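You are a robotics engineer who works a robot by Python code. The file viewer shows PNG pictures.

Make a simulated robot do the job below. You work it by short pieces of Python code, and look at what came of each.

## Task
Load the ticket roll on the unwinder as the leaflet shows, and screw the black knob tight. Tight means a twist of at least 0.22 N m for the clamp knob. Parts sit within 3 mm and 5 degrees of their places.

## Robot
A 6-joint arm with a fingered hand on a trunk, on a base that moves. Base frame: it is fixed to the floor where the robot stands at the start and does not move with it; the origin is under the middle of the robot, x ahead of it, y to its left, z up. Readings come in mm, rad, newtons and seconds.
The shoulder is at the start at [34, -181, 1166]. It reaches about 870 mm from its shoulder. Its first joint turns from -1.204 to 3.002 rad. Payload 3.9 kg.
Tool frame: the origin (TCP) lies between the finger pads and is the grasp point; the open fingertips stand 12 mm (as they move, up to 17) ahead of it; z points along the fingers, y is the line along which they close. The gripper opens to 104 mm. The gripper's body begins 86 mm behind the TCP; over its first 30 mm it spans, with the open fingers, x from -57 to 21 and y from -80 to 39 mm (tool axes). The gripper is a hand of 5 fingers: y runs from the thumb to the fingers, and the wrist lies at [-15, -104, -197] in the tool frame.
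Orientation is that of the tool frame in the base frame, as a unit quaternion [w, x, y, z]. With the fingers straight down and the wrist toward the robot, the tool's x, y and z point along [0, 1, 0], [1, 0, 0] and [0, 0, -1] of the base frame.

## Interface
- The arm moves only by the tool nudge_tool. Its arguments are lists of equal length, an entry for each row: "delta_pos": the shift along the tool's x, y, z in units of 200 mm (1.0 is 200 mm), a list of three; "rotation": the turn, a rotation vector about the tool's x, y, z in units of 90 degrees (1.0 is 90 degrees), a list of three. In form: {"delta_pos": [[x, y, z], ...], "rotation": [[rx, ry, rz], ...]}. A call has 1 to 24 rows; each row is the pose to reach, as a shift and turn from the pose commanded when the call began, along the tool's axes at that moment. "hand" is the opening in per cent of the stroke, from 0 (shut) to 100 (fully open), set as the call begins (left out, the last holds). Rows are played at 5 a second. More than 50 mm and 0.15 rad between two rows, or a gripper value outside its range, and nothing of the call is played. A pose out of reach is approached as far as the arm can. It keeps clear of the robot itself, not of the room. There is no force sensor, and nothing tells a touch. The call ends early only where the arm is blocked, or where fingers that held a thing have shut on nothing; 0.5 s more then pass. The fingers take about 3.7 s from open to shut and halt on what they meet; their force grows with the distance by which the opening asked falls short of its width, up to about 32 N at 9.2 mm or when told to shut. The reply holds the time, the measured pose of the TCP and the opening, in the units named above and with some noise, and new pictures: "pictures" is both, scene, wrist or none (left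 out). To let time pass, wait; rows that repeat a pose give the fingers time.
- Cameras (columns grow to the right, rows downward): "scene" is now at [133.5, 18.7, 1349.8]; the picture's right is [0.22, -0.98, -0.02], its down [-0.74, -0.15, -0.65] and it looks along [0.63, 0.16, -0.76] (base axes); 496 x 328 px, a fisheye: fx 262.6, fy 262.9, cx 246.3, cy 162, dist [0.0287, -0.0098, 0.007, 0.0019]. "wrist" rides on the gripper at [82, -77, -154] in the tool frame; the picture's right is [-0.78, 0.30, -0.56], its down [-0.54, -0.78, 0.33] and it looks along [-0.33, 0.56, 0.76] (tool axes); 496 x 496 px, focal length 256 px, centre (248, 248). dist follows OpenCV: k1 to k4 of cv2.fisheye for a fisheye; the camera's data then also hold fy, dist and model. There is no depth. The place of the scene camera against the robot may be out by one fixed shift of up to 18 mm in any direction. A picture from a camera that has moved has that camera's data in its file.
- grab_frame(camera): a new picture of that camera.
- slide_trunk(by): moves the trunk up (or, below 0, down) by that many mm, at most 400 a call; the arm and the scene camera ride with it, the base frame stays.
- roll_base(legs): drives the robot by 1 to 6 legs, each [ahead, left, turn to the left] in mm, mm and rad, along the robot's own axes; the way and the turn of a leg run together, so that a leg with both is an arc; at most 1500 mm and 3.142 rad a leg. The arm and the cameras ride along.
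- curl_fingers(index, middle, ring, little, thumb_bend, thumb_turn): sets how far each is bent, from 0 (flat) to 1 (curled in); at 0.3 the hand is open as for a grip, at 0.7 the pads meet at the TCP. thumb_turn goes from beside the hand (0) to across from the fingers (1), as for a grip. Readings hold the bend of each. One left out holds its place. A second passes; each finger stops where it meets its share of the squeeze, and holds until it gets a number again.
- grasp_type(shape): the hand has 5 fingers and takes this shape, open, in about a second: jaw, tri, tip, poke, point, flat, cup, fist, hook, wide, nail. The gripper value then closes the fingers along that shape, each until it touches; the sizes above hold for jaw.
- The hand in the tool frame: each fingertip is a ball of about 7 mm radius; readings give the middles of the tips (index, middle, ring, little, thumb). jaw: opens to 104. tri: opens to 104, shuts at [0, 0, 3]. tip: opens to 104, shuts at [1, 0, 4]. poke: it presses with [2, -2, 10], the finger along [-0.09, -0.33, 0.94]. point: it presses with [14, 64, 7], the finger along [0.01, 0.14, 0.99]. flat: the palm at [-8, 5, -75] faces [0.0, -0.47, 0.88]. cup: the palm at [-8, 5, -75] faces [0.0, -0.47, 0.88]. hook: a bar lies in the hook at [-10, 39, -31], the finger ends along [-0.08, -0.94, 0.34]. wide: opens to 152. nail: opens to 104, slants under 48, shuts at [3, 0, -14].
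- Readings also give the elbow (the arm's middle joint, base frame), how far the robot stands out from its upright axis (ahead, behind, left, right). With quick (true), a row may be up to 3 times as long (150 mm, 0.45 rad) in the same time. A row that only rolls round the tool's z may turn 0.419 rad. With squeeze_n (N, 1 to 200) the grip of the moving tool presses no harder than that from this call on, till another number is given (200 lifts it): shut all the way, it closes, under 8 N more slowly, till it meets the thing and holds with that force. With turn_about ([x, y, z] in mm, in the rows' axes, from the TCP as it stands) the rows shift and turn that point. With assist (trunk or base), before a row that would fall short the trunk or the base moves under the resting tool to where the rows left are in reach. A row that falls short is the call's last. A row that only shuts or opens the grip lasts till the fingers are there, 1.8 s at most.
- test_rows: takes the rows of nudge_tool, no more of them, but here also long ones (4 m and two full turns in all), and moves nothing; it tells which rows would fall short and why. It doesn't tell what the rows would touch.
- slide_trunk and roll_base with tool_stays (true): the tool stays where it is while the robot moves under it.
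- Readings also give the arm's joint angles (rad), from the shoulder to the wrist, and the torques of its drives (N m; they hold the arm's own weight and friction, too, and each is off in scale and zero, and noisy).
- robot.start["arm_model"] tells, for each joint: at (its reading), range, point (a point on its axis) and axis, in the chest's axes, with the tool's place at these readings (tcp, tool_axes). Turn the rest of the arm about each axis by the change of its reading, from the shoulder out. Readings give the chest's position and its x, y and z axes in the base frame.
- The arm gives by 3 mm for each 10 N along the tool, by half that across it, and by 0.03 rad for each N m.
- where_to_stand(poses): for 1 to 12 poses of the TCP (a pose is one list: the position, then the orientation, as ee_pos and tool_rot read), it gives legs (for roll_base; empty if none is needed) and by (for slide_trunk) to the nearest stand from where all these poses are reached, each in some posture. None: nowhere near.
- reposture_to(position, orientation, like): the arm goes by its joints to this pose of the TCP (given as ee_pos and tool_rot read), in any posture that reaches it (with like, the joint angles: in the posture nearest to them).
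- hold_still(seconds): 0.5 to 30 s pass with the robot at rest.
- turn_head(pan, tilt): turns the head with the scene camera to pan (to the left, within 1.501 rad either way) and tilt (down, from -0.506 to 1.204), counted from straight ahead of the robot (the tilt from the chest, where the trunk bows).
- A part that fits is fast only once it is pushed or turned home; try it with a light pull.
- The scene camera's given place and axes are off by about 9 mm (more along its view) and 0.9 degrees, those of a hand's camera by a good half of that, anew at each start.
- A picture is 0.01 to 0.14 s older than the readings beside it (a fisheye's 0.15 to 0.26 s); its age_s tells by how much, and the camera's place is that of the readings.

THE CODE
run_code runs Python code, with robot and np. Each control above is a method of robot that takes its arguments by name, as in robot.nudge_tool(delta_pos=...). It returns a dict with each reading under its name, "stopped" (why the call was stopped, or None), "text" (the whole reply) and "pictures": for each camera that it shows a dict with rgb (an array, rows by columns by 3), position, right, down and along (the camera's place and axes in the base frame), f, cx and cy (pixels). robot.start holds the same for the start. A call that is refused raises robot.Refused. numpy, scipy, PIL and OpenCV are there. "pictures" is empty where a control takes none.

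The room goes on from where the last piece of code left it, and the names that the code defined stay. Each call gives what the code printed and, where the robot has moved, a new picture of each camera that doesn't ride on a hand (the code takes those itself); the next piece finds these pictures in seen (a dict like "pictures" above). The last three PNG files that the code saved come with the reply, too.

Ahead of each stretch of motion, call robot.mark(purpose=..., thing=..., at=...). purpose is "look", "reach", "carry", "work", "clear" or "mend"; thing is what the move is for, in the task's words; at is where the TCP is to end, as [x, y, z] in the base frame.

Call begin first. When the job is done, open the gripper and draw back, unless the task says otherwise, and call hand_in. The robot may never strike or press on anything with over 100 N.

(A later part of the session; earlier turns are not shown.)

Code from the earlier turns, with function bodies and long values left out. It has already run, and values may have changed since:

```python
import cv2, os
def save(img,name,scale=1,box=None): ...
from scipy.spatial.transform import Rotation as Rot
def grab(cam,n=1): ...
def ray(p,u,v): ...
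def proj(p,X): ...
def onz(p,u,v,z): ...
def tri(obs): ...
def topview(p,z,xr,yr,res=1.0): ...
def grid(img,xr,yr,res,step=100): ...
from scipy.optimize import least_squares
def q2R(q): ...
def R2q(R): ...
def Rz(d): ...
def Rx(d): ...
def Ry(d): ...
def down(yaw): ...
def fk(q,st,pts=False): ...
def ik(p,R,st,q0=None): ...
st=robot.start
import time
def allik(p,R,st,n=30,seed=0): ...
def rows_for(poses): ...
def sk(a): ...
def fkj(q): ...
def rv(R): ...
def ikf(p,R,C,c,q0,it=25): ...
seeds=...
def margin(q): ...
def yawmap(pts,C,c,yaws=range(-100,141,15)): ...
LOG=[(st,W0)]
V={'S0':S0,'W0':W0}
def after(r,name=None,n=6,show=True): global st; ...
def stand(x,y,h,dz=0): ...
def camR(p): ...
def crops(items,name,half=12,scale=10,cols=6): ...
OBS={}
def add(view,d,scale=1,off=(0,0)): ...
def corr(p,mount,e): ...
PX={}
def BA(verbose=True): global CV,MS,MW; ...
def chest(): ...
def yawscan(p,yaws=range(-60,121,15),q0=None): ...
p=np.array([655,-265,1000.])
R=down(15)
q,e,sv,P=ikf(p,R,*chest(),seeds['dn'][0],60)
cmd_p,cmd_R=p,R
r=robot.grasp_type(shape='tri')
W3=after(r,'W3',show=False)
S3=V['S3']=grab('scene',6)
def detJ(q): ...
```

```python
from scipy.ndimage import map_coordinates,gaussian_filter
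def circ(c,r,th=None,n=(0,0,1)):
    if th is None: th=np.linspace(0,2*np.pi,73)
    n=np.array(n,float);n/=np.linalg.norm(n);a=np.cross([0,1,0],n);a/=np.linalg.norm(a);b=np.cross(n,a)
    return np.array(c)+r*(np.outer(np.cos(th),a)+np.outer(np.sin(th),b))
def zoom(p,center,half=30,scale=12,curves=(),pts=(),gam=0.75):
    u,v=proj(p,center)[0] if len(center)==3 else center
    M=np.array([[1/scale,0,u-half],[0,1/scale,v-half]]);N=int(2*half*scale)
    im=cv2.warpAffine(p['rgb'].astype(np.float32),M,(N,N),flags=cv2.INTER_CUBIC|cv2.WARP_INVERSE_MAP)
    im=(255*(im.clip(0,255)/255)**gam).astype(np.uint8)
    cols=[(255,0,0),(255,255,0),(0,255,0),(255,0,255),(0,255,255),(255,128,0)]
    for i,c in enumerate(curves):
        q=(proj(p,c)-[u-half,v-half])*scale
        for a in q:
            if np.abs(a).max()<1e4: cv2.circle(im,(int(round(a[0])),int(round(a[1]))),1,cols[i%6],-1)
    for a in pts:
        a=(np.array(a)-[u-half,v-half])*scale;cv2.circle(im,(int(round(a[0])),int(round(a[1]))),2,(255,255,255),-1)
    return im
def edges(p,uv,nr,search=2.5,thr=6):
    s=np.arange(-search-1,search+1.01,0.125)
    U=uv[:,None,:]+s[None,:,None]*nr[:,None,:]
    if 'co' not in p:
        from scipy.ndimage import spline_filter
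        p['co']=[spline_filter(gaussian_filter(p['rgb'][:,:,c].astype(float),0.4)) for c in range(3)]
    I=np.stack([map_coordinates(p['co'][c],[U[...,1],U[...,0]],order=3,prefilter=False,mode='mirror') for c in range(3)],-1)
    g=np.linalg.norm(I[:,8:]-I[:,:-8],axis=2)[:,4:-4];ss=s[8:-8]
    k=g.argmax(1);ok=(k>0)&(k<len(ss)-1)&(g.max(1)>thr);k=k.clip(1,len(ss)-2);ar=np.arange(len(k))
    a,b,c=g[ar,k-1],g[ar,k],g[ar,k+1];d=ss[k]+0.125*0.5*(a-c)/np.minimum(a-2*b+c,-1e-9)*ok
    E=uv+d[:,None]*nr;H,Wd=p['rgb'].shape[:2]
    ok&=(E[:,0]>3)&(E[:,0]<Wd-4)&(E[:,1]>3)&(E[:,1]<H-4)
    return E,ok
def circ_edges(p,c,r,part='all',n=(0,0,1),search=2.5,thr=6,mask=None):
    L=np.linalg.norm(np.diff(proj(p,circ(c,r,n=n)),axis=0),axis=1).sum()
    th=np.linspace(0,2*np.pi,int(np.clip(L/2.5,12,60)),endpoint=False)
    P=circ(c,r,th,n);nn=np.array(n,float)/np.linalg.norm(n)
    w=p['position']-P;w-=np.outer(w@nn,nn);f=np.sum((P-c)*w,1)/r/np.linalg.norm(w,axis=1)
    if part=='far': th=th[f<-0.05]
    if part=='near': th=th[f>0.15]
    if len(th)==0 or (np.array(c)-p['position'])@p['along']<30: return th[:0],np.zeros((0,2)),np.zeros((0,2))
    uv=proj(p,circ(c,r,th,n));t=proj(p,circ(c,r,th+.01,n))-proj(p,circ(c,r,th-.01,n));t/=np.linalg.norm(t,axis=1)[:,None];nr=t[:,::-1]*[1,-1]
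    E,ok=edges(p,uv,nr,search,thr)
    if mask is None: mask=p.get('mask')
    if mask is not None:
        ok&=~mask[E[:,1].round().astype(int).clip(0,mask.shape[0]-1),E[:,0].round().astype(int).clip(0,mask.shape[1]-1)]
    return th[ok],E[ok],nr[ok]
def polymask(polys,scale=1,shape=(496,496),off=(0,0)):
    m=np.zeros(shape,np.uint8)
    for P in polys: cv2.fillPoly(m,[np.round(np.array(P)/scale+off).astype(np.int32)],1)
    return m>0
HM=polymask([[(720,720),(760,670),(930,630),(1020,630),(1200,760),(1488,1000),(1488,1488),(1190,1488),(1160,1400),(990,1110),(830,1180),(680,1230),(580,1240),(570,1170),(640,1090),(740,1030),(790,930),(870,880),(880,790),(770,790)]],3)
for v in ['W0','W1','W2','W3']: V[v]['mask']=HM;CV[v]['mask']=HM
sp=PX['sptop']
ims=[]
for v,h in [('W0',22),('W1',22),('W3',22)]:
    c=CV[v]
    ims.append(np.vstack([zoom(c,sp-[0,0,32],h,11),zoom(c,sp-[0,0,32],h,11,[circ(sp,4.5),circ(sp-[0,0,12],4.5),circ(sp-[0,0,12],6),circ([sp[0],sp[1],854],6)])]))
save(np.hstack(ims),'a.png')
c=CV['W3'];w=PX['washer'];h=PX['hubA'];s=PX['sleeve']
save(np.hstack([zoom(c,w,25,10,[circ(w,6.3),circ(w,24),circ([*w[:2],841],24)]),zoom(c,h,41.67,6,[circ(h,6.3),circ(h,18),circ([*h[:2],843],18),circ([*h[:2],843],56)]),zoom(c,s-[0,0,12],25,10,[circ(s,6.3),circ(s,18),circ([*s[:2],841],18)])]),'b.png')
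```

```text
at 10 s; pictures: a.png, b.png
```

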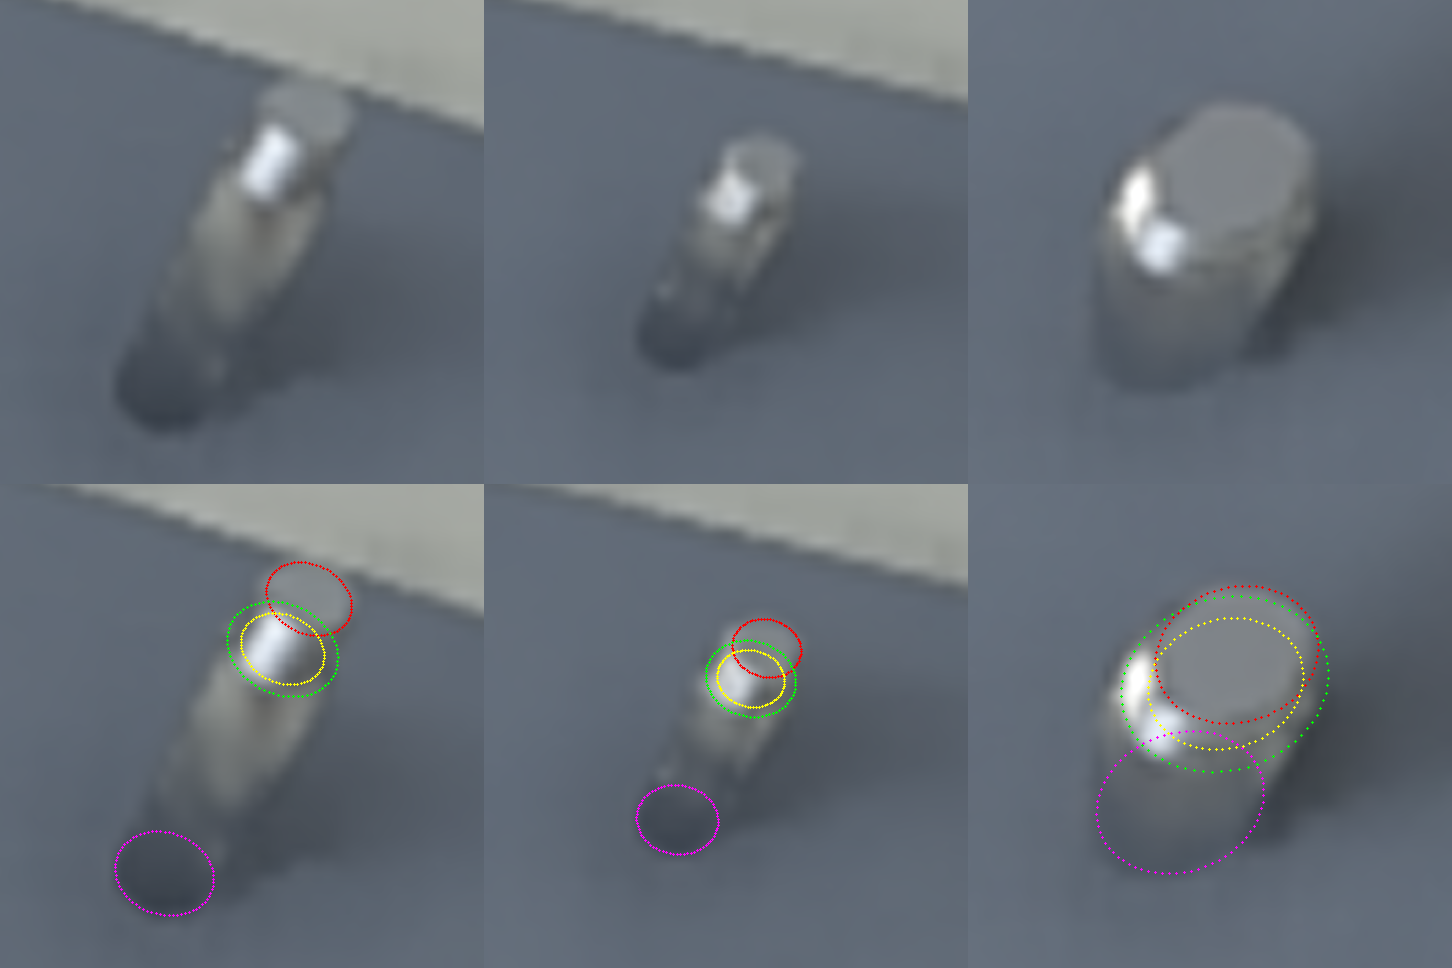

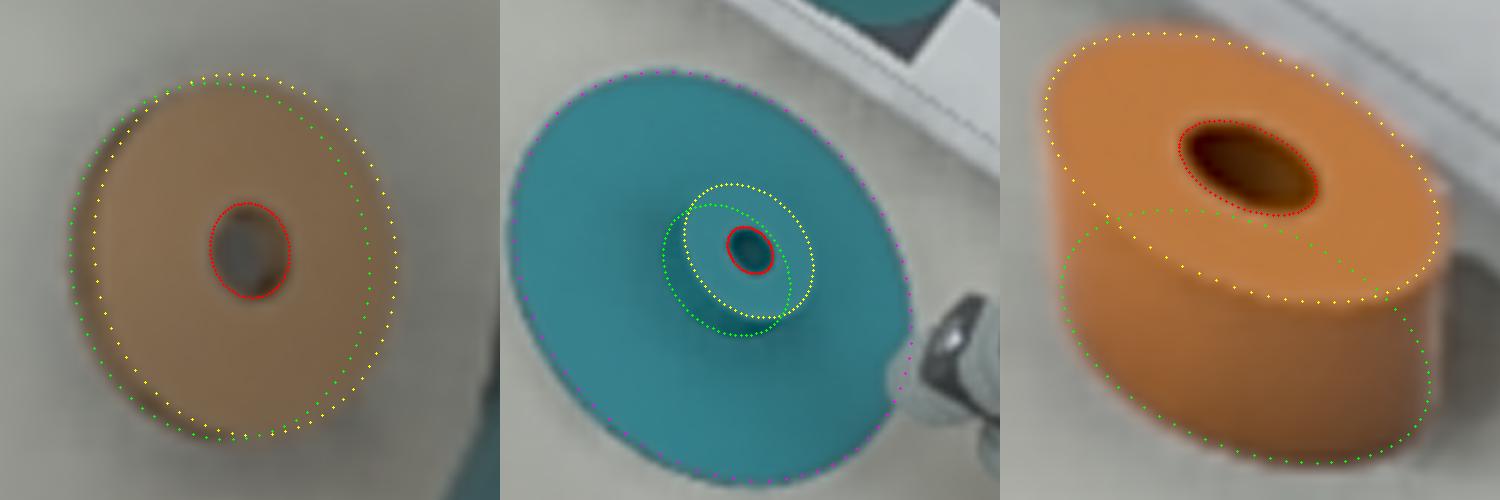

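```python
G=dict(zt=841.,wx=w[0],wy=w[1],wr=24.,wh=6.,ax=h[0],ay=h[1],dR=56.5,dt=3.,hr=18.,dH=14.,sx=s[0],sy=s[1],sr=18.7,sh=25.,hole=6.3,rx=PX['roll'][0],ry=PX['roll'][1],rR=44.,rh=39.,px=sp[0],py=sp[1],pH=89.,pr=4.4,bH=13.,bs=54.5,bt=54.,bth=21.3,bx=332.,by=436.)
def plate_edge(g,side,t,cam):
    R=Rz(g['bth']+90*side);n=R[:,0];e=R[:,1];hs=g['bs'] if side%2==0 else g['bt']
    c=np.array([g['px'],g['py'],g['zt']+g['bH']-1])+n*(hs-1)
    w=cam-c;w-=e*(w@e);w/=np.linalg.norm(w);m=np.cross(e,w);m*=np.sign(m@n)
    return c+m+np.outer(t,e)
# name: (object, centre/radius function, part)
CUR={'w_top':('washer',lambda g:([g['wx'],g['wy'],g['zt']+g['wh']],g['wr']),'far'),
'w_bot':('washer',lambda g:([g['wx'],g['wy'],g['zt']],g['wr']),'near'),
'w_hole':('washer',lambda g:([g['wx'],g['wy'],g['zt']+g['wh']],g['hole']),'all'),
'a_top':('A',lambda g:([g['ax'],g['ay'],g['zt']+g['dt']],g['dR']),'far'),
'a_bot':('A',lambda g:([g['ax'],g['ay'],g['zt']],g['dR']),'near'),
'a_hub':('A',lambda g:([g['ax'],g['ay'],g['zt']+g['dH']],g['hr']),'near'),
'a_hole':('A',lambda g:([g['ax'],g['ay'],g['zt']+g['dH']],g['hole']),'all'),
'b_top':('B',lambda g:([g['bx'],g['by'],g['zt']+g['dt']],g['dR']),'far'),
'b_bot':('B',lambda g:([g['bx'],g['by'],g['zt']],g['dR']),'near'),
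's_top':('sleeve',lambda g:([g['sx'],g['sy'],g['zt']+g['sh']],g['sr']),'far'),
's_bot':('sleeve',lambda g:([g['sx'],g['sy'],g['zt']],g['sr']),'near'),
's_hole':('sleeve',lambda g:([g['sx'],g['sy'],g['zt']+g['sh']],g['hole']),'all'),
'r_top':('roll',lambda g:([g['rx'],g['ry'],g['zt']+g['rh']],g['rR']),'far'),
'p_top':('spindle',lambda g:([g['px'],g['py'],g['zt']+g['pH']],g['pr']),'far'),
}
EO={};GONE={}
def collect(v,search=2.0):
    p=CV[v];o={}
    for k,(obj,fn,part) in CUR.items():
        if obj in GONE.get(v,()): continue
        c,r=fn(G);d=np.linalg.norm(c-p['position'])
        if r/d*256<3.6 : continue
        if (c-p['position'])@p['along']/d<0.45: continue
        th,E,nr=circ_edges(p,np.array(c),r,part,search=search if r>10 else 1.2)
        if len(th)>3:o[k]=(th,E,nr)
    if 'plate' not in GONE.get(v,()):
      for side in range(4):
        t=np.linspace(-48,48,25)
        if side%2: t=t[np.abs(t)>16]
        P=plate_edge(G,side,t,p['position']);n=Rz(G['bth']+90*side)[:,0]
        if (p['position']-P[0])@n>0: continue
        if ((P-p['position'])@p['along']).min()<30: continue
        uv=proj(p,P);tt=proj(p,plate_edge(G,side,t+1,p['position']))-uv;tt/=np.linalg.norm(tt,axis=1)[:,None];nr=tt[:,::-1]*[1,-1]
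        E,ok=edges(p,uv,nr,search,15)
        if p.get('mask') is not None: ok&=~p['mask'][E[:,1].round().astype(int).clip(0,p['mask'].shape[0]-1),E[:,0].round().astype(int).clip(0,495)]
        if ok.sum()>3:o[side]=(t[ok],E[ok],nr[ok])
    EO[v]=o
def eres(p,g,o):
    P=[];E=[];N=[]
    for k,(th,e,nr) in o.items():
        P.append(plate_edge(g,k,th,p['position']) if isinstance(k,int) else circ0(*CUR[k][1](g),th));E.append(e);N.append(nr)
    if not P: return np.zeros(0)
    return np.sum((proj(p,np.vstack(P))-np.vstack(E))*np.vstack(N),1)
def circ0(c,r,th): return np.c_[c[0]+r*np.cos(th),c[1]+r*np.sin(th),np.full(len(th),c[2])]
# leaflet plane features
LO=PX['tb'].copy();LU=-Rz(21.6)[:,1];
d=PX['lf']-LO;LV=d-LU*(d@LU);LV/=np.linalg.norm(LV);print(LV)
def leafimg(p,res=1.0):
    a,b=np.meshgrid(np.arange(-440,0,res),np.arange(230,0,-res))
    P=LO+a.reshape(-1,1)*LU+b.reshape(-1,1)*LV;uv=proj(p,P).astype(np.float32);uv[(P-p['position'])@p['along']<10]=-50
    U,Vv=uv[:,0].reshape(a.shape),uv[:,1].reshape(a.shape)
    im=cv2.remap(p['rgb'].mean(2).astype(np.float32),U,Vv,cv2.INTER_CUBIC)
    m=np.ones(p['rgb'].shape[:2],np.float32) if p.get('mask') is None else (~p['mask']).astype(np.float32)
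    return im,cv2.remap(m,U,Vv,cv2.INTER_LINEAR)>0.99
LREF,LM=leafimg(CV['W3'])
LF=cv2.goodFeaturesToTrack(cv2.GaussianBlur(LREF,(0,0),1.5),22,0.02,28,mask=cv2.erode(LM.astype(np.uint8),np.ones((37,37)),borderValue=0),blockSize=13)[:,0].astype(int)
def leafmatch(v):
    im,m=leafimg(CV[v]);n=0;ref=cv2.GaussianBlur(LREF,(0,0),1.2);im=cv2.GaussianBlur(im,(0,0),1.0)
    for i,(c,r) in enumerate(LF):
        H=14;S=7
        if r-H-S<0 or c-H-S<0 or r+H+S>=im.shape[0] or c+H+S>=im.shape[1] or not m[r-H-3:r+H+4,c-H-3:c+H+4].all(): continue
        M=cv2.matchTemplate(im[r-H-S:r+H+S+1,c-H-S:c+H+S+1],ref[r-H:r+H+1,c-H:c+H+1],cv2.TM_CCOEFF_NORMED)
        y,x=np.unravel_index(M.argmax(),M.shape)
        if M.max()<0.93 or not(0<x<2*S and 0<y<2*S): continue
        g=np.array([M[y,x+1]-M[y,x-1],M[y+1,x]-M[y-1,x]])/2;hxy=(M[y+1,x+1]+M[y-1,x-1]-M[y+1,x-1]-M[y-1,x+1])/4
        dx,dy=-np.linalg.solve([[M[y,x+1]+M[y,x-1]-2*M[y,x],hxy],[hxy,M[y+1,x]+M[y-1,x]-2*M[y,x]]],g)
        OBS[(v,f'L{i}')]=proj(CV[v],LO+(-440+c+x+dx-S)*LU+(230-(r+y+dy-S))*LV)[0];n+=1
        PX.setdefault(f'L{i}',LO+(-440+c)*LU+(230-r)*LV)
    return n
for k in [k for k in OBS if k[1] in('bA','bB','bC','bD','sL','sR')]: del OBS[k]
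print([(v,leafmatch(v)) for v in CV])
TIE={'sleeve':lambda g:[g['sx'],g['sy'],g['zt']+g['sh']],'hubA':lambda g:[g['ax'],g['ay'],g['zt']+g['dH']],'washer':lambda g:[g['wx'],g['wy'],g['zt']+g['wh']],'roll':lambda g:[g['rx'],g['ry'],g['zt']+g['rh']],'sptop':lambda g:[g['px'],g['py'],g['zt']+g['pH']]}
EV={}
sw=np.array([3,3,4,.006,.006,.006,.003]);ss=np.array([10,10,12,.012,.012,.012,.003]);se=np.array([.7,.7,.7,.0025,.0025,.0025])
k3=np.array([1,1,1,1e3,1e3,1e3,1e3])
EXTRA=[]
def BA2(verbose=True):
    global MW,MS
    views=sorted(EO);names=sorted({k for v,k in OBS if k not in TIE and sum(kk==k for vv,kk in OBS)>1});gk=list(G);nv=len(views);ng=len(gk)
    g0=np.array([G[k] for k in gk]);alln=names+list(TIE)
    ob={v:([i for i,k in enumerate(alln) if (v,k) in OBS],np.array([OBS[(v,k)] for k in alln if (v,k) in OBS]).reshape(-1,2)) for v in views}
    def un(x): return x[:7]*sw,x[7:14]*ss,x[14:14+6*nv].reshape(-1,6)*se,dict(zip(gk,x[14+6*nv:14+6*nv+ng])),x[14+6*nv+ng:].reshape(-1,3)
    def f(x,det=False):
        mw,ms,E,g,X=un(x);res=[x[:14+6*nv],(x[14+6*nv:14+6*nv+ng]-g0)/20];cv={};d={}
        X=np.vstack([X]+[TIE[k](g) for k in TIE])
        for i,v in enumerate(views):
            c=cv[v]=corr(V[v],mw if v[0]=='W' else ms,E[i])
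            d[v]=((proj(c,X[ob[v][0]])-ob[v][1]).ravel(),eres(c,g,EO[v]));res+=[d[v][0]/0.25,d[v][1]/0.35]
        for fn in EXTRA: res.append(fn(mw,ms,g,cv))
        return (cv,d) if det else np.concatenate(res)
    x0=np.r_[MW/sw,MS/ss,np.concatenate([EV.get(v,np.zeros(6))/se for v in views]),g0,np.concatenate([PX[k] for k in names])]
    r=least_squares(f,x0,loss='soft_l1',f_scale=1.5,max_nfev=8)
    MW,MS,E,g,X=un(r.x);cv,d=f(r.x,True);CV.update(cv);G.update(g)
    sd=un(np.sqrt(np.diag(np.linalg.inv(r.jac.T@r.jac))))
    for i,k in enumerate(names): PX[k]=X[i]
    for i,v in enumerate(views): EV[v]=E[i]
    if verbose:
        print('MW',MW*k3,sd[0]*k3);print('MS',MS*k3)
        for i,v in enumerate(views): print(v,E[i]*k3[:6],[(len(a),np.median(np.abs(a)).round(2) if len(a) else 0) for a in d[v]])
        print({k:(round(float(G[k]),2),round(float(sd[3][k]),1)) for k in gk});print({k:PX[k] for k in ['knob','tc','tb']})
t=time.time()
for v in list(CV): collect(v,2.5)
BA2(False)
for v in list(CV): collect(v,1.5)
BA2();print(time.time()-t)
```

```text
[0.42 0.17 0.89]
[('S0', 19), ('S1', 18), ('S2', 11), ('W0', 17), ('W1', 21), ('W2', 7), ('W3', 21)]
MW [-0.26 -2.64 -0.53 -6.98  8.77  5.86  2.22] [2.43 2.53 3.17 2.97 2.39 3.69 2.  ]
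MS [ 5.48  9.43 12.24 -3.19 -3.34 17.84 -4.63]
S0 [ 0.24  0.03 -0.91  1.41  0.62 -0.69] [(54, np.float64(0.05)), (172, np.float64(0.12))]
S1 [-1.35  0.15  1.28  0.2  -0.74  0.3 ] [(52, np.float64(0.07)), (147, np.float64(0.12))]
S2 [ 0.64 -0.48 -0.37 -0.99  0.76  0.07] [(38, np.float64(0.1)), (161, np.float64(0.1))]
W0 [-0.34  0.1   0.44 -0.7   0.07  0.26] [(50, np.float64(0.03)), (177, np.float64(0.09))]
W1 [ 0.48 -0.43  0.08 -1.84  4.64 -0.38] [(58, np.float64(0.04)), (161, np.float64(0.11))]
W2 [-0.5   0.35 -0.73  2.19 -3.32 -0.68] [(24, np.float64(0.08)), (175, np.float64(0.12))]
W3 [ 0.28 -0.03  0.2   1.08  0.2  -0.73] [(54, np.float64(0.05)), (247, np.float64(0.11))]
{'zt': (840.73, 3.9), 'wx': (713.91, 3.0), 'wy': (-322.18, 3.0), 'wr': (24.06, 0.2), 'wh': (7.25, 0.4), 'ax': (803.39, 3.0), 'ay': (-219.76, 3.1), 'dR': (56.56, 0.2), 'dt': (3.19, 0.4), 'hr': (18.47, 0.2), 'dH': (15.39, 0.3), 'sx': (754.09, 2.7), 'sy': (23.58, 2.8), 'sr': (18.32, 0.1), 'sh': (26.38, 0.3), 'hole': (6.19, 0.1), 'rx': (541.22, 2.3), 'ry': (13.23, 2.2), 'rR': (44.21, 0.2), 'rh': (38.18, 0.7), 'px': (593.54, 2.6), 'py': (-185.55, 2.5), 'pH': (89.41, 1.1), 'pr': (4.05, 0.2), 'bH': (10.5, 0.4), 'bs': (56.8, 0.2), 'bt': (55.84, 0.2), 'bth': (20.89, 0.3), 'bx': (339.18, 2.6), 'by': (427.67, 2.4)}
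{'knob': array([ 611.29, -354.88,  861.25]), 'tc': array([ 550.8 , -438.  ,  835.66]), 'tb': array([ 916.68, -289.88,  843.76])}
4.5009682178497314
at 10 s; pictures: none, as the robot has not moved
```

```python
ms_=[(q2R(s['tool_rot']).T@(w['position']-s['ee_pos']),q2R(s['tool_rot']).T@camR(w)) for s,w in LOG]
for a,b in ms_: print(a,Rot.from_matrix(b).as_rotvec()*1000)
def nominal():
    global NP,NR
    ms_=[(q2R(s['tool_rot']).T@(w['position']-s['ee_pos']),q2R(s['tool_rot']).T@camR(w)) for s,w in LOG]
    NP=np.mean([a for a,b in ms_],0);NR=Rot.from_matrix([b for a,b in ms_]).mean().as_matrix()
nominal()
def toolpose(c,mw=None):
    mw=MW if mw is None else mw
    Rn=camR(c)@Rot.from_rotvec(mw[3:6]).as_matrix().T;pn=c['position']-Rn@mw[:3]
    R=Rn@NR.T;return pn-R@NP,R
def tipballs(c,p,R,s,r=7): 
    T=np.array(s['fingertips'])@R.T+p
    return T,[circ(t,r,np.linspace(0,6.28,30),n=t-c['position']) for t in T]
ims=[]
p,R=toolpose(CV['W3']);print(p,st['ee_pos'])
T,cs=tipballs(CV['W3'],p,R,st)
ims=[zoom(CV['W3'],T[0],25,12,cs),zoom(CV['W3'],T[4],25,12,cs)]
save(np.hstack(ims),'a.png')
V['W0']['st']=robot.start
CV['S3']=corr(V['S3'],MS,EV['S2']);leafmatch('S3');collect('S3');BA2(False)
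ims=[]
for i in '0123':
    p,R=toolpose(CV['W'+i]);T,cs=tipballs(CV['S'+i],p,R,V['W'+i]['st'])
    ims.append(np.vstack([zoom(CV['S'+i],T[0],16,12,cs),zoom(CV['S'+i],T[4],16,12,cs)]))
save(np.hstack(ims),'b.png')
```

```text
[  80.82  -77.52 -153.68] [-673.36  669.67 2507.75]
[  82.76  -77.72 -154.84] [-673.02  674.42 2507.87]
[  82.76  -77.72 -154.84] [-673.02  674.42 2507.87]
[  80.92  -76.85 -152.7 ] [-674.98  671.56 2506.52]
[  79.56  -77.39 -152.2 ] [-673.29  671.97 2505.95]
[  79.66  -77.29 -152.2 ] [-674.26  672.6  2506.68]
[ 654.36 -264.82  999.27] [653.6, -263.5, 1000.3]
at 10 s; pictures: a.png, b.png
```

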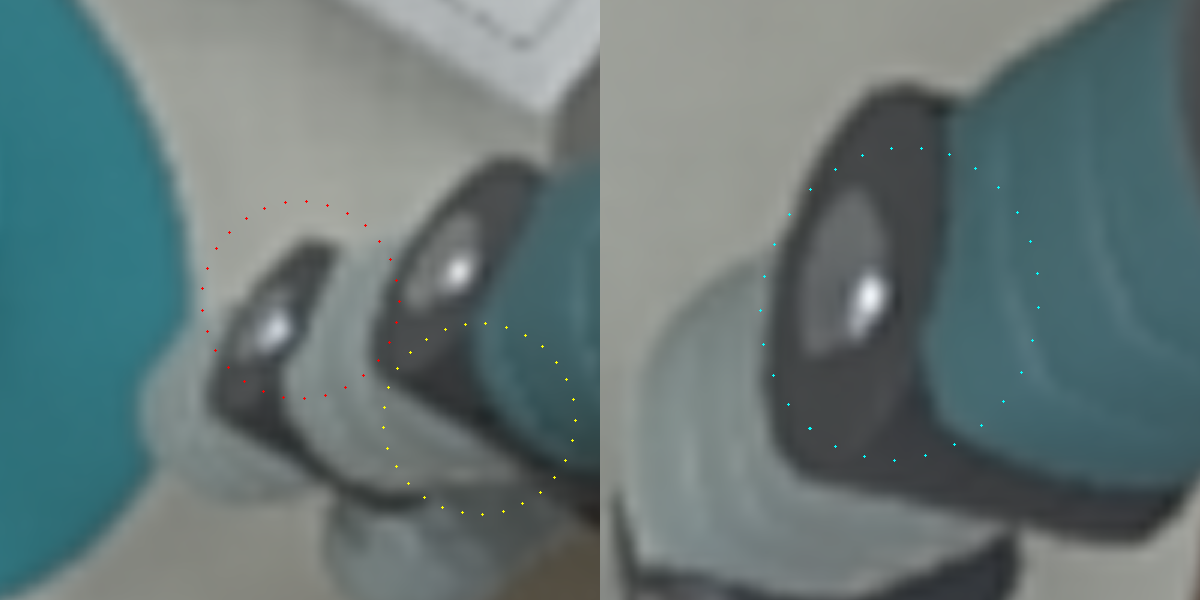

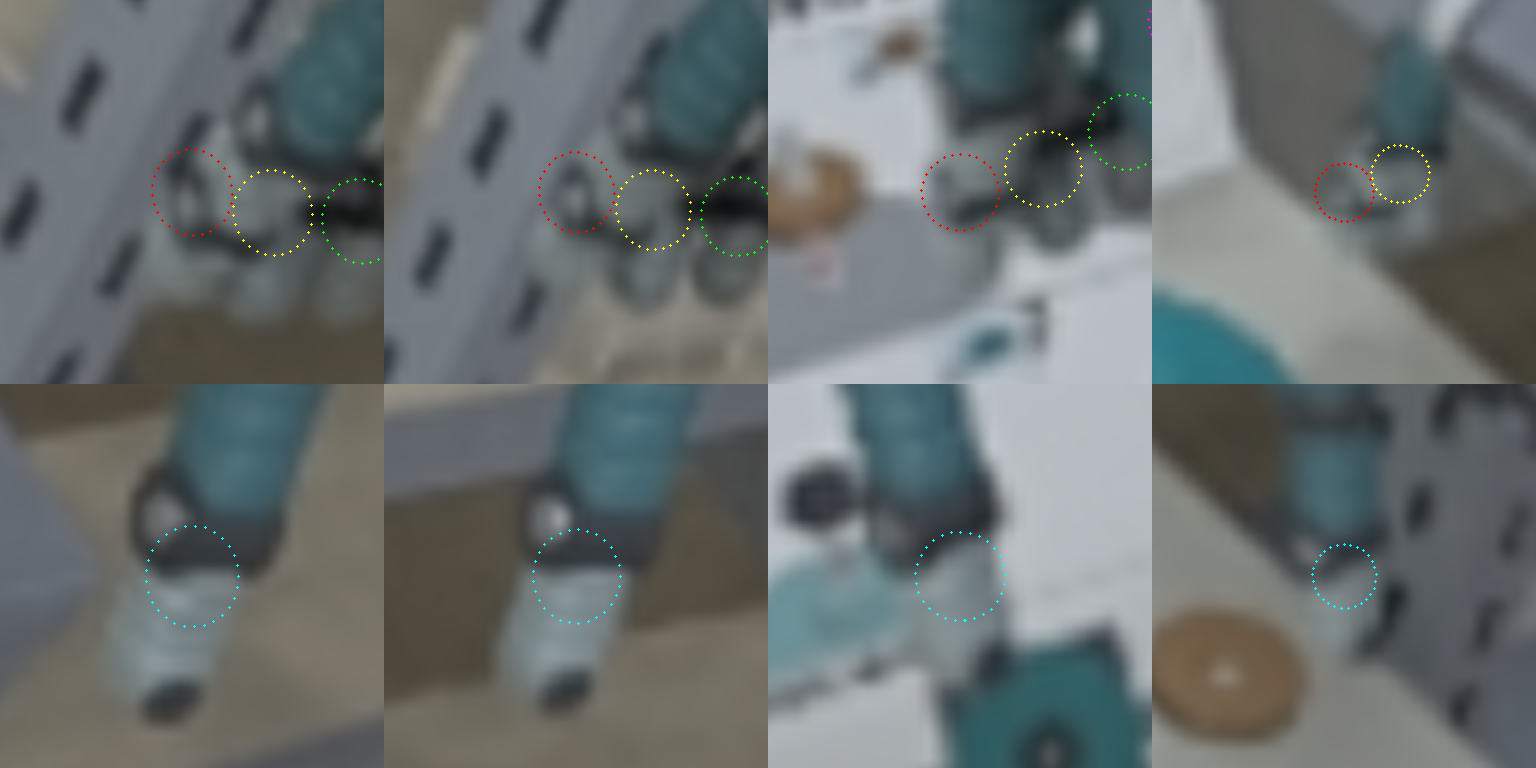

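```python
TO={}
p,R=toolpose(CV['W3']);T,_=tipballs(CV['W3'],p,R,st);c=proj(CV['W3'],T)
TO[('W3',0)]=c[0]+(np.array([237,408])-300)/12;TO[('W3',1)]=c[0]+(np.array([418,535])-300)/12;TO[('W3',4)]=c[4]+(np.array([170,450])-300)/12
for i,d in zip('0123',[{0:(186,268),1:(260,285),4:(155,296)},{0:(182,255),1:(259,272),4:(161,288)},{0:(199,258),1:(287,218),4:(194,268)},{0:(210,240),4:(195,251)}]):
    p,R=toolpose(CV['W'+i]);T,_=tipballs(CV['S'+i],p,R,V['W'+i]['st']);c=proj(CV['S'+i],T)
    for k,a in d.items(): TO[('S'+i,k)]=c[4 if k==4 else 0]+(np.array(a)-192)/12
def tipres(mw,ms,g,cv):
    res=[];tp={}
    for (v,k),uv in TO.items():
        w='W'+v[1:]
        if w not in tp: tp[w]=toolpose(cv[w],mw)
        p,R=tp[w]
        res.append((proj(cv[v],p+R@np.array(V[w]['st']['fingertips'][k]))[0]-uv)/(0.8 if v[0]=='W' else 0.7))
    return np.concatenate(res)
EXTRA[:]=[tipres]
sw=np.array([6,6,8,.009,.009,.009,.003]);se=np.array([.8,.8,.8,.0025,.0025,.0025])
BA2();print(tipres(MW,MS,G,CV))
def showtips():
    ims=[]
    for v in ['W0','W3']:
        p,R=toolpose(CV[v]);T,cs=tipballs(CV[v],p,R,V[v]['st'])
        ims+=[zoom(CV[v],T[1],24,8,cs),zoom(CV[v],T[4],24,8,cs)]
    a=np.hstack(ims);ims=[]
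    for i in '0123':
        p,R=toolpose(CV['W'+i]);T,cs=tipballs(CV['S'+i],p,R,V['W'+i]['st'])
        ims.append(np.vstack([zoom(CV['S'+i],T[0],16,12,cs),zoom(CV['S'+i],T[4],16,12,cs)]))
    save(np.vstack([a,np.hstack(ims)]),'b.png')
showtips()
```

```text
MW [  7.01 -12.91  -0.09  -6.45   5.69  -0.63   1.41] [0.73 0.76 1.75 2.46 2.02 2.88 1.88]
MS [ 6.45 -3.49  8.49 -7.06 -4.82 13.67  1.39]
S0 [-0.34 -0.33 -0.46  0.48  0.62 -1.23] [(54, np.float64(0.06)), (172, np.float64(0.12))]
S1 [-1.1  -0.14  1.09 -0.23 -0.54 -0.01] [(52, np.float64(0.05)), (147, np.float64(0.12))]
S2 [ 0.62 -0.07 -0.26  0.31 -0.12  1.61] [(38, np.float64(0.06)), (161, np.float64(0.09))]
S3 [ 0.81  0.01 -0.21 -0.05  0.39 -0.55] [(36, np.float64(0.03)), (164, np.float64(0.09))]
W0 [-0.99  0.7   0.57  0.36 -0.28  0.3 ] [(50, np.float64(0.03)), (177, np.float64(0.09))]
W1 [ 0.46  0.25 -0.11 -1.    4.96 -0.32] [(58, np.float64(0.05)), (161, np.float64(0.11))]
W2 [-0.8  -0.37 -1.82 -0.48 -1.5  -2.79] [(24, np.float64(0.1)), (175, np.float64(0.13))]
W3 [-1.04 -0.96  0.44  2.51  0.72 -0.91] [(54, np.float64(0.04)), (247, np.float64(0.11))]
{'zt': (849.34, 1.9), 'wx': (721.35, 1.9), 'wy': (-319.3, 1.4), 'wr': (23.92, 0.2), 'wh': (7.28, 0.4), 'ax': (809.68, 2.1), 'ay': (-216.81, 1.3), 'dR': (56.29, 0.2), 'dt': (2.82, 0.4), 'hr': (18.33, 0.2), 'dH': (15.18, 0.3), 'sx': (759.19, 2.2), 'sy': (24.86, 1.3), 'sr': (18.23, 0.1), 'sh': (26.13, 0.3), 'hole': (6.15, 0.1), 'rx': (548.04, 1.7), 'ry': (13.9, 1.0), 'rR': (43.95, 0.2), 'rh': (38.06, 0.7), 'px': (600.84, 1.6), 'py': (-184.13, 1.0), 'pH': (90.14, 1.0), 'pr': (4.11, 0.1), 'bH': (10.72, 0.4), 'bs': (56.49, 0.2), 'bt': (55.56, 0.2), 'bth': (21.24, 0.2), 'bx': (344.68, 2.5), 'by': (425.87, 2.3)}
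{'knob': array([ 619.15, -352.21,  870.81]), 'tc': array([ 560.22, -436.21,  843.84]), 'tb': array([ 916.92, -284.56,  856.69])}
[-3.28  3.15 -3.27  1.96 -2.01  3.9   0.12 -0.17  0.93  0.22  2.23 -1.77
  0.66  0.72  0.72  0.81  1.81 -1.66  1.41 -0.55  0.83  1.31  1.76 -0.11
 -0.19 -0.12  1.32 -0.5 ]
at 10 s; pictures: b.png
```

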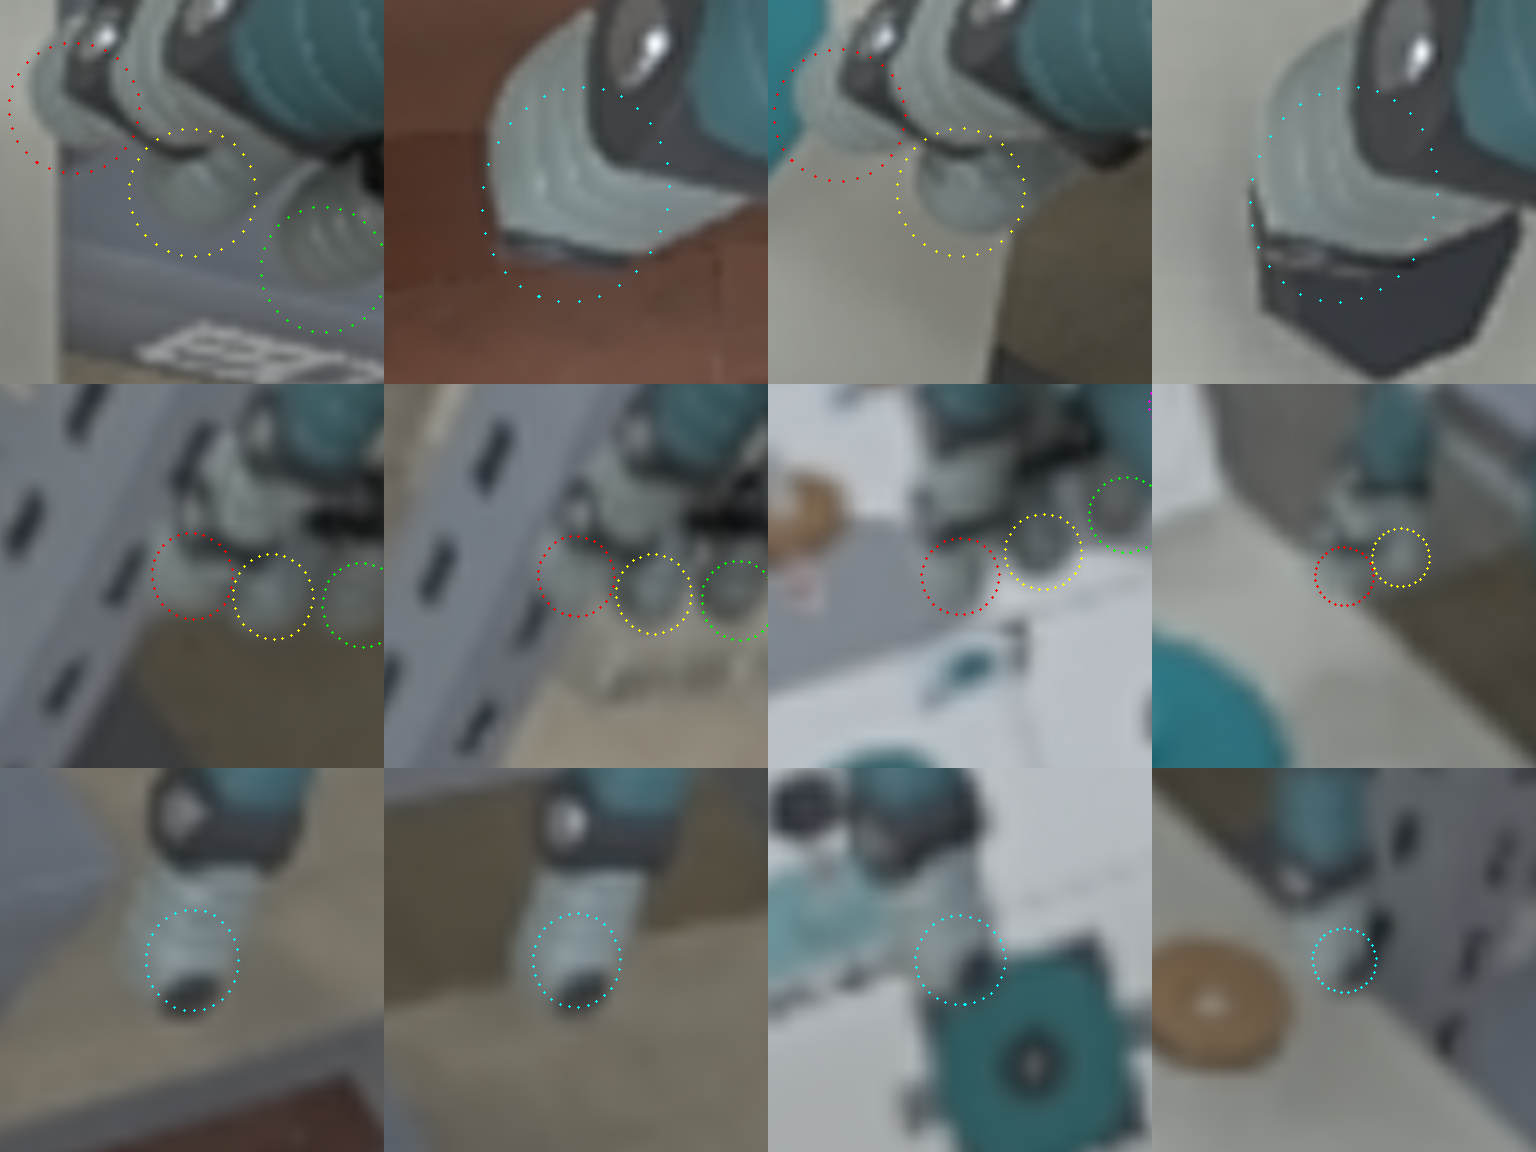

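```python
def vline(obs):
    A=[];b=[]
    for v,u,w in obs:
        o,d=ray(CV[v],u,w);n=np.array([-d[1],d[0]]);n/=np.linalg.norm(n);A.append(n);b.append(n@o[:2])
    x=np.linalg.lstsq(np.array(A),np.array(b),rcond=None)[0];return x,np.array(A)@x-b
c1_,e1=vline([('W0',496,59),('W1',496,62),('W2',330,396),('W3',1480/3,829/3)])
c2_,e2=vline([('W0',496,90),('W2',330,420),('W3',1480/3,979/3)])
wc=np.array([G['wx'],G['wy']]);Rt=Rz(21.3)[:2,:2]
print(c1_,e1,Rt.T@(c1_-wc));print(c2_,e2,Rt.T@(c2_-wc))
L=[np.c_[np.tile(c,(60,1)),np.linspace(600,1300,60)] for c in (c1_,c2_)]
save(np.vstack([np.hstack([zoom(CV['W0'],(370,150),125,3,L),zoom(CV['W2'],(340,400),93.75,4,L)]),np.hstack([zoom(CV['W3'],(430,310),62.5,6,L),zoom(CV['S2'],(340,80),75,5,L)])]),'a.png')
```

```text
[ 775.72 -385.67] [-1.8   0.86 -1.11  1.98] [ 26.55 -81.59]
[ 731.8 -389.5] [-1.09 -1.96  2.95] [-15.76 -69.2 ]
at 10 s; pictures: a.png
```

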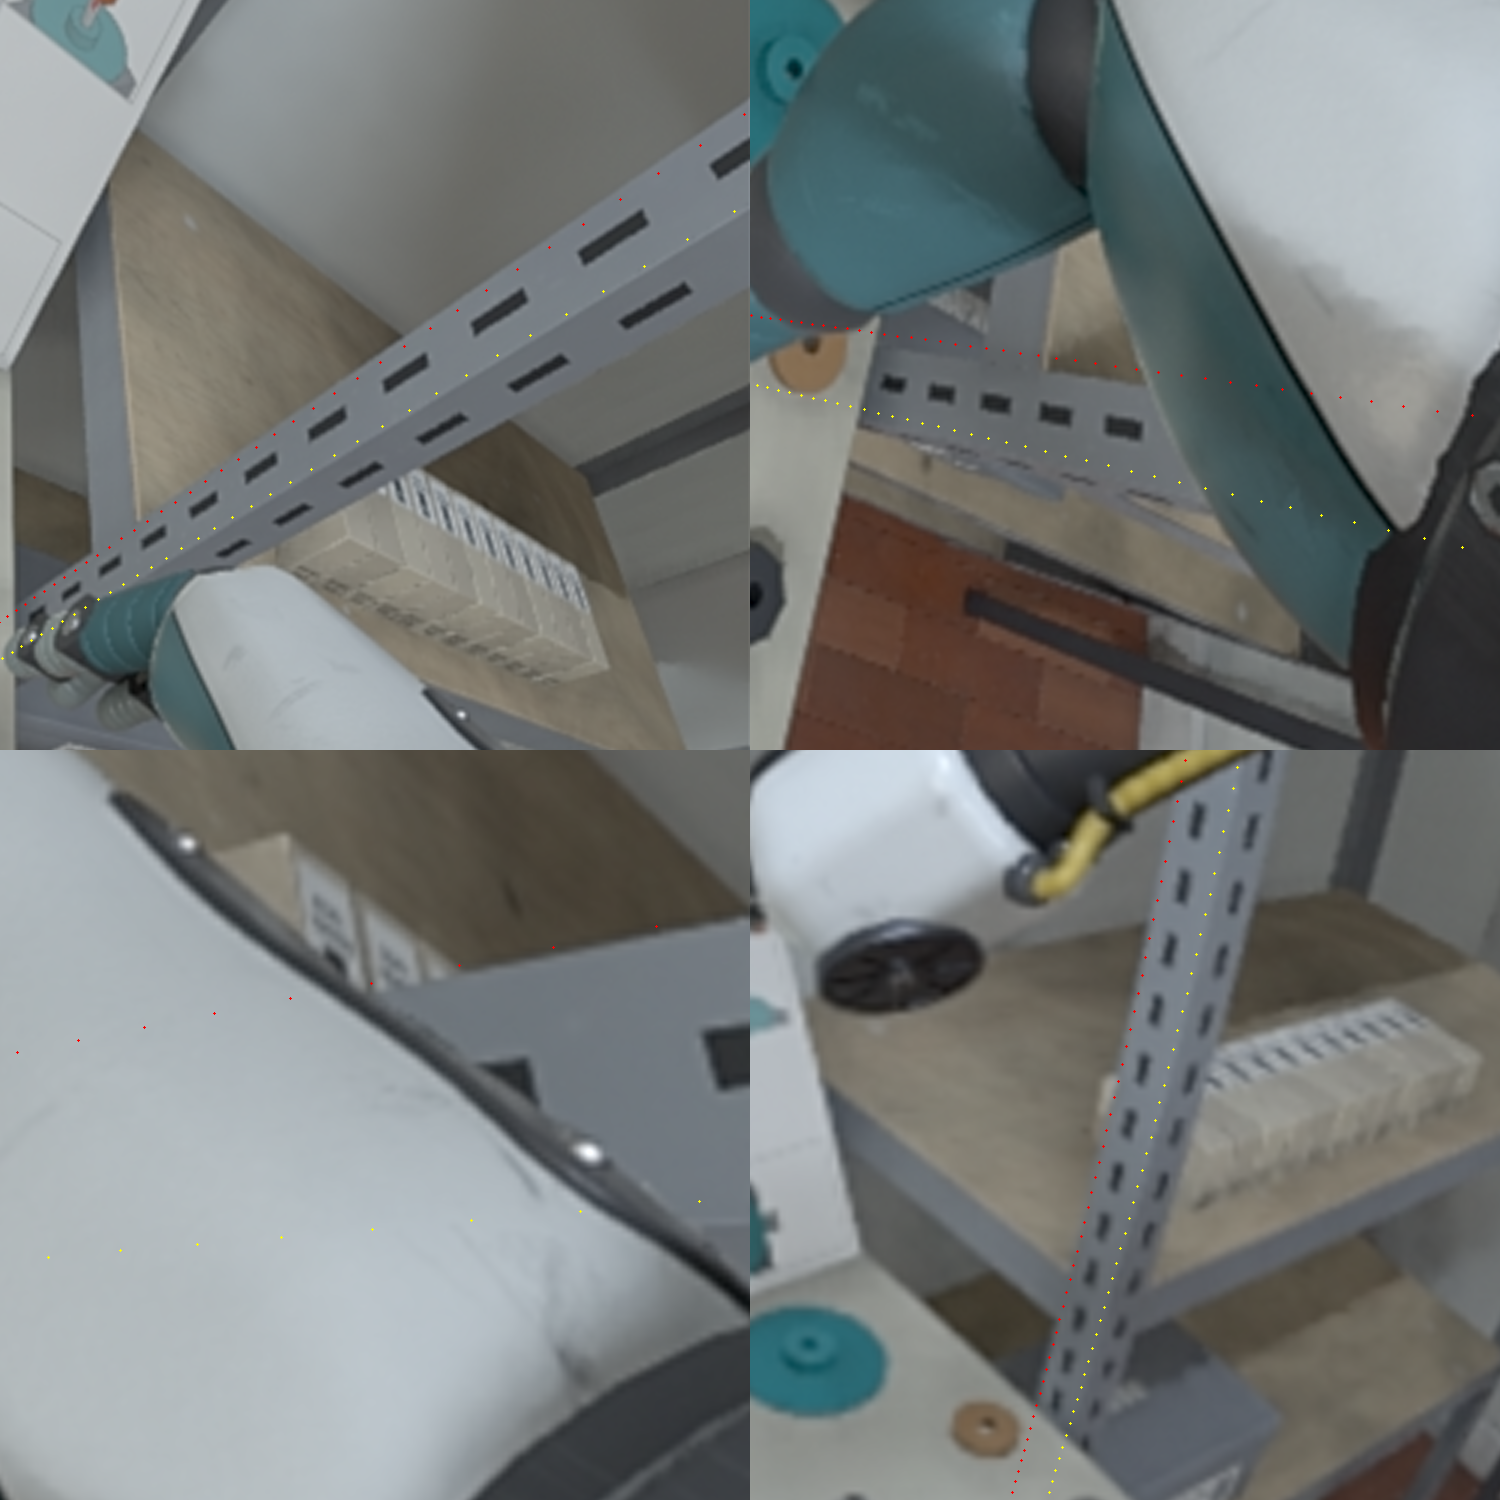

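```python
from scipy.spatial.transform import Slerp
def path(way,step=35,astep=0.12,blend=0.0,minrows=2):
    W=[(cmd_p,cmd_R)]+[(np.array(p,float),R) for p,R in way]
    seg=np.array([max(np.linalg.norm(b[0]-a[0])/step,Rot.from_matrix(a[1].T@b[1]).magnitude()/astep,1e-6) for a,b in zip(W,W[1:])])
    s=np.r_[0,np.cumsum(seg)];L=s[-1]
    n=max(minrows,int(np.ceil(L+1.0)));v=np.ones(n)
    if n>2: v[0]=v[-1]=0.5
    u=np.cumsum(v)/v.sum()*L;u[-1]=L
    sl=Slerp(s,Rot.from_matrix([w[1] for w in W]));P=np.array([w[0] for w in W])
    out=[]
    for x in u:
        b=min(blend,x,L-x);xs=np.clip(x+np.linspace(-b,b,9),0,L)
        out.append((np.array([np.interp(xs,s,P[:,k]).mean() for k in range(3)]),sl(xs).mean().as_matrix()))
    return out
def check(poses):
    q=np.array(st['joint angles']);worst=[]
    for p,R in poses:
        q,e,sv,P=ikf(p,R,*chest(),q,40);worst.append((e,sv,margin(q)))
    w=np.array(worst);print('rows',len(poses),'err',w[:,0].max().round(1),'sv',w[:,1].min().round(),'margin',w[:,2].min().round(2),'q',q)
    t=robot.test_rows(**rows_for(poses))['text'];print(t.split('\n')[0]);return 'fall short' not in t.split('\n')[0] or 'no row' in t
def play(poses,name=None,n=6,**kw):
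    global cmd_p,cmd_R
    r=robot.nudge_tool(**rows_for(poses),**kw)
    cmd_p,cmd_R=poses[-1]
    after(r,name,n)
    if r['stopped']: print('STOPPED',r['text'])
    print('cmd',cmd_p,'err',np.array(r['ee_pos'])-cmd_p,'rot err',Rot.from_matrix(q2R(r['tool_rot'])@cmd_R.T).as_rotvec()*1000,'tips',r['fingertips'])
    if name: V['S'+name[1:]]=grab('scene',n)
    return r
ps=path([((G['wx'],G['wy']+3,897),down(12))])
ok=check(ps);print(ok)
if ok:
    play(ps,'W4',hand=62)
    save(V['W4']['rgb'],'a.png',3);save(V['S4']['rgb'],'b.png',8,(230,70,390,200))
```

```text
rows 5 err 0.1 sv 31.0 margin 0.69 q [ 0.3   0.82  0.    1.32  0.79 -1.03 -0.  ]
every row is in reach
True
{'stopped': None, 'time': 12.1, 'ee_pos': [722.9, -315.4, 896.5], 'tool_rot': [0.0, 0.629, 0.777, 0.0], 'gripper_width': 64.4, 'joint angles': [0.284, 0.829, 0.0, 1.337, 0.784, -1.035, 0.014], 'joint torques': [10.92, 12.43, -0.27, 5.62, -0.86, 0.7, -0.01]}
cmd [ 721.35 -316.3   897.  ] err [ 1.55  0.9  -0.5 ] rot err [0.   0.   0.31] tips [[9.0, 39.0, 3.4], [-9.2, 38.7, 3.6], [-25.3, -6.6, -55.1], [-36.5, -9.5, -61.4], [0.8, -40.4, 3.0]]
at 12 s; pictures: scene, a.png, b.png
```

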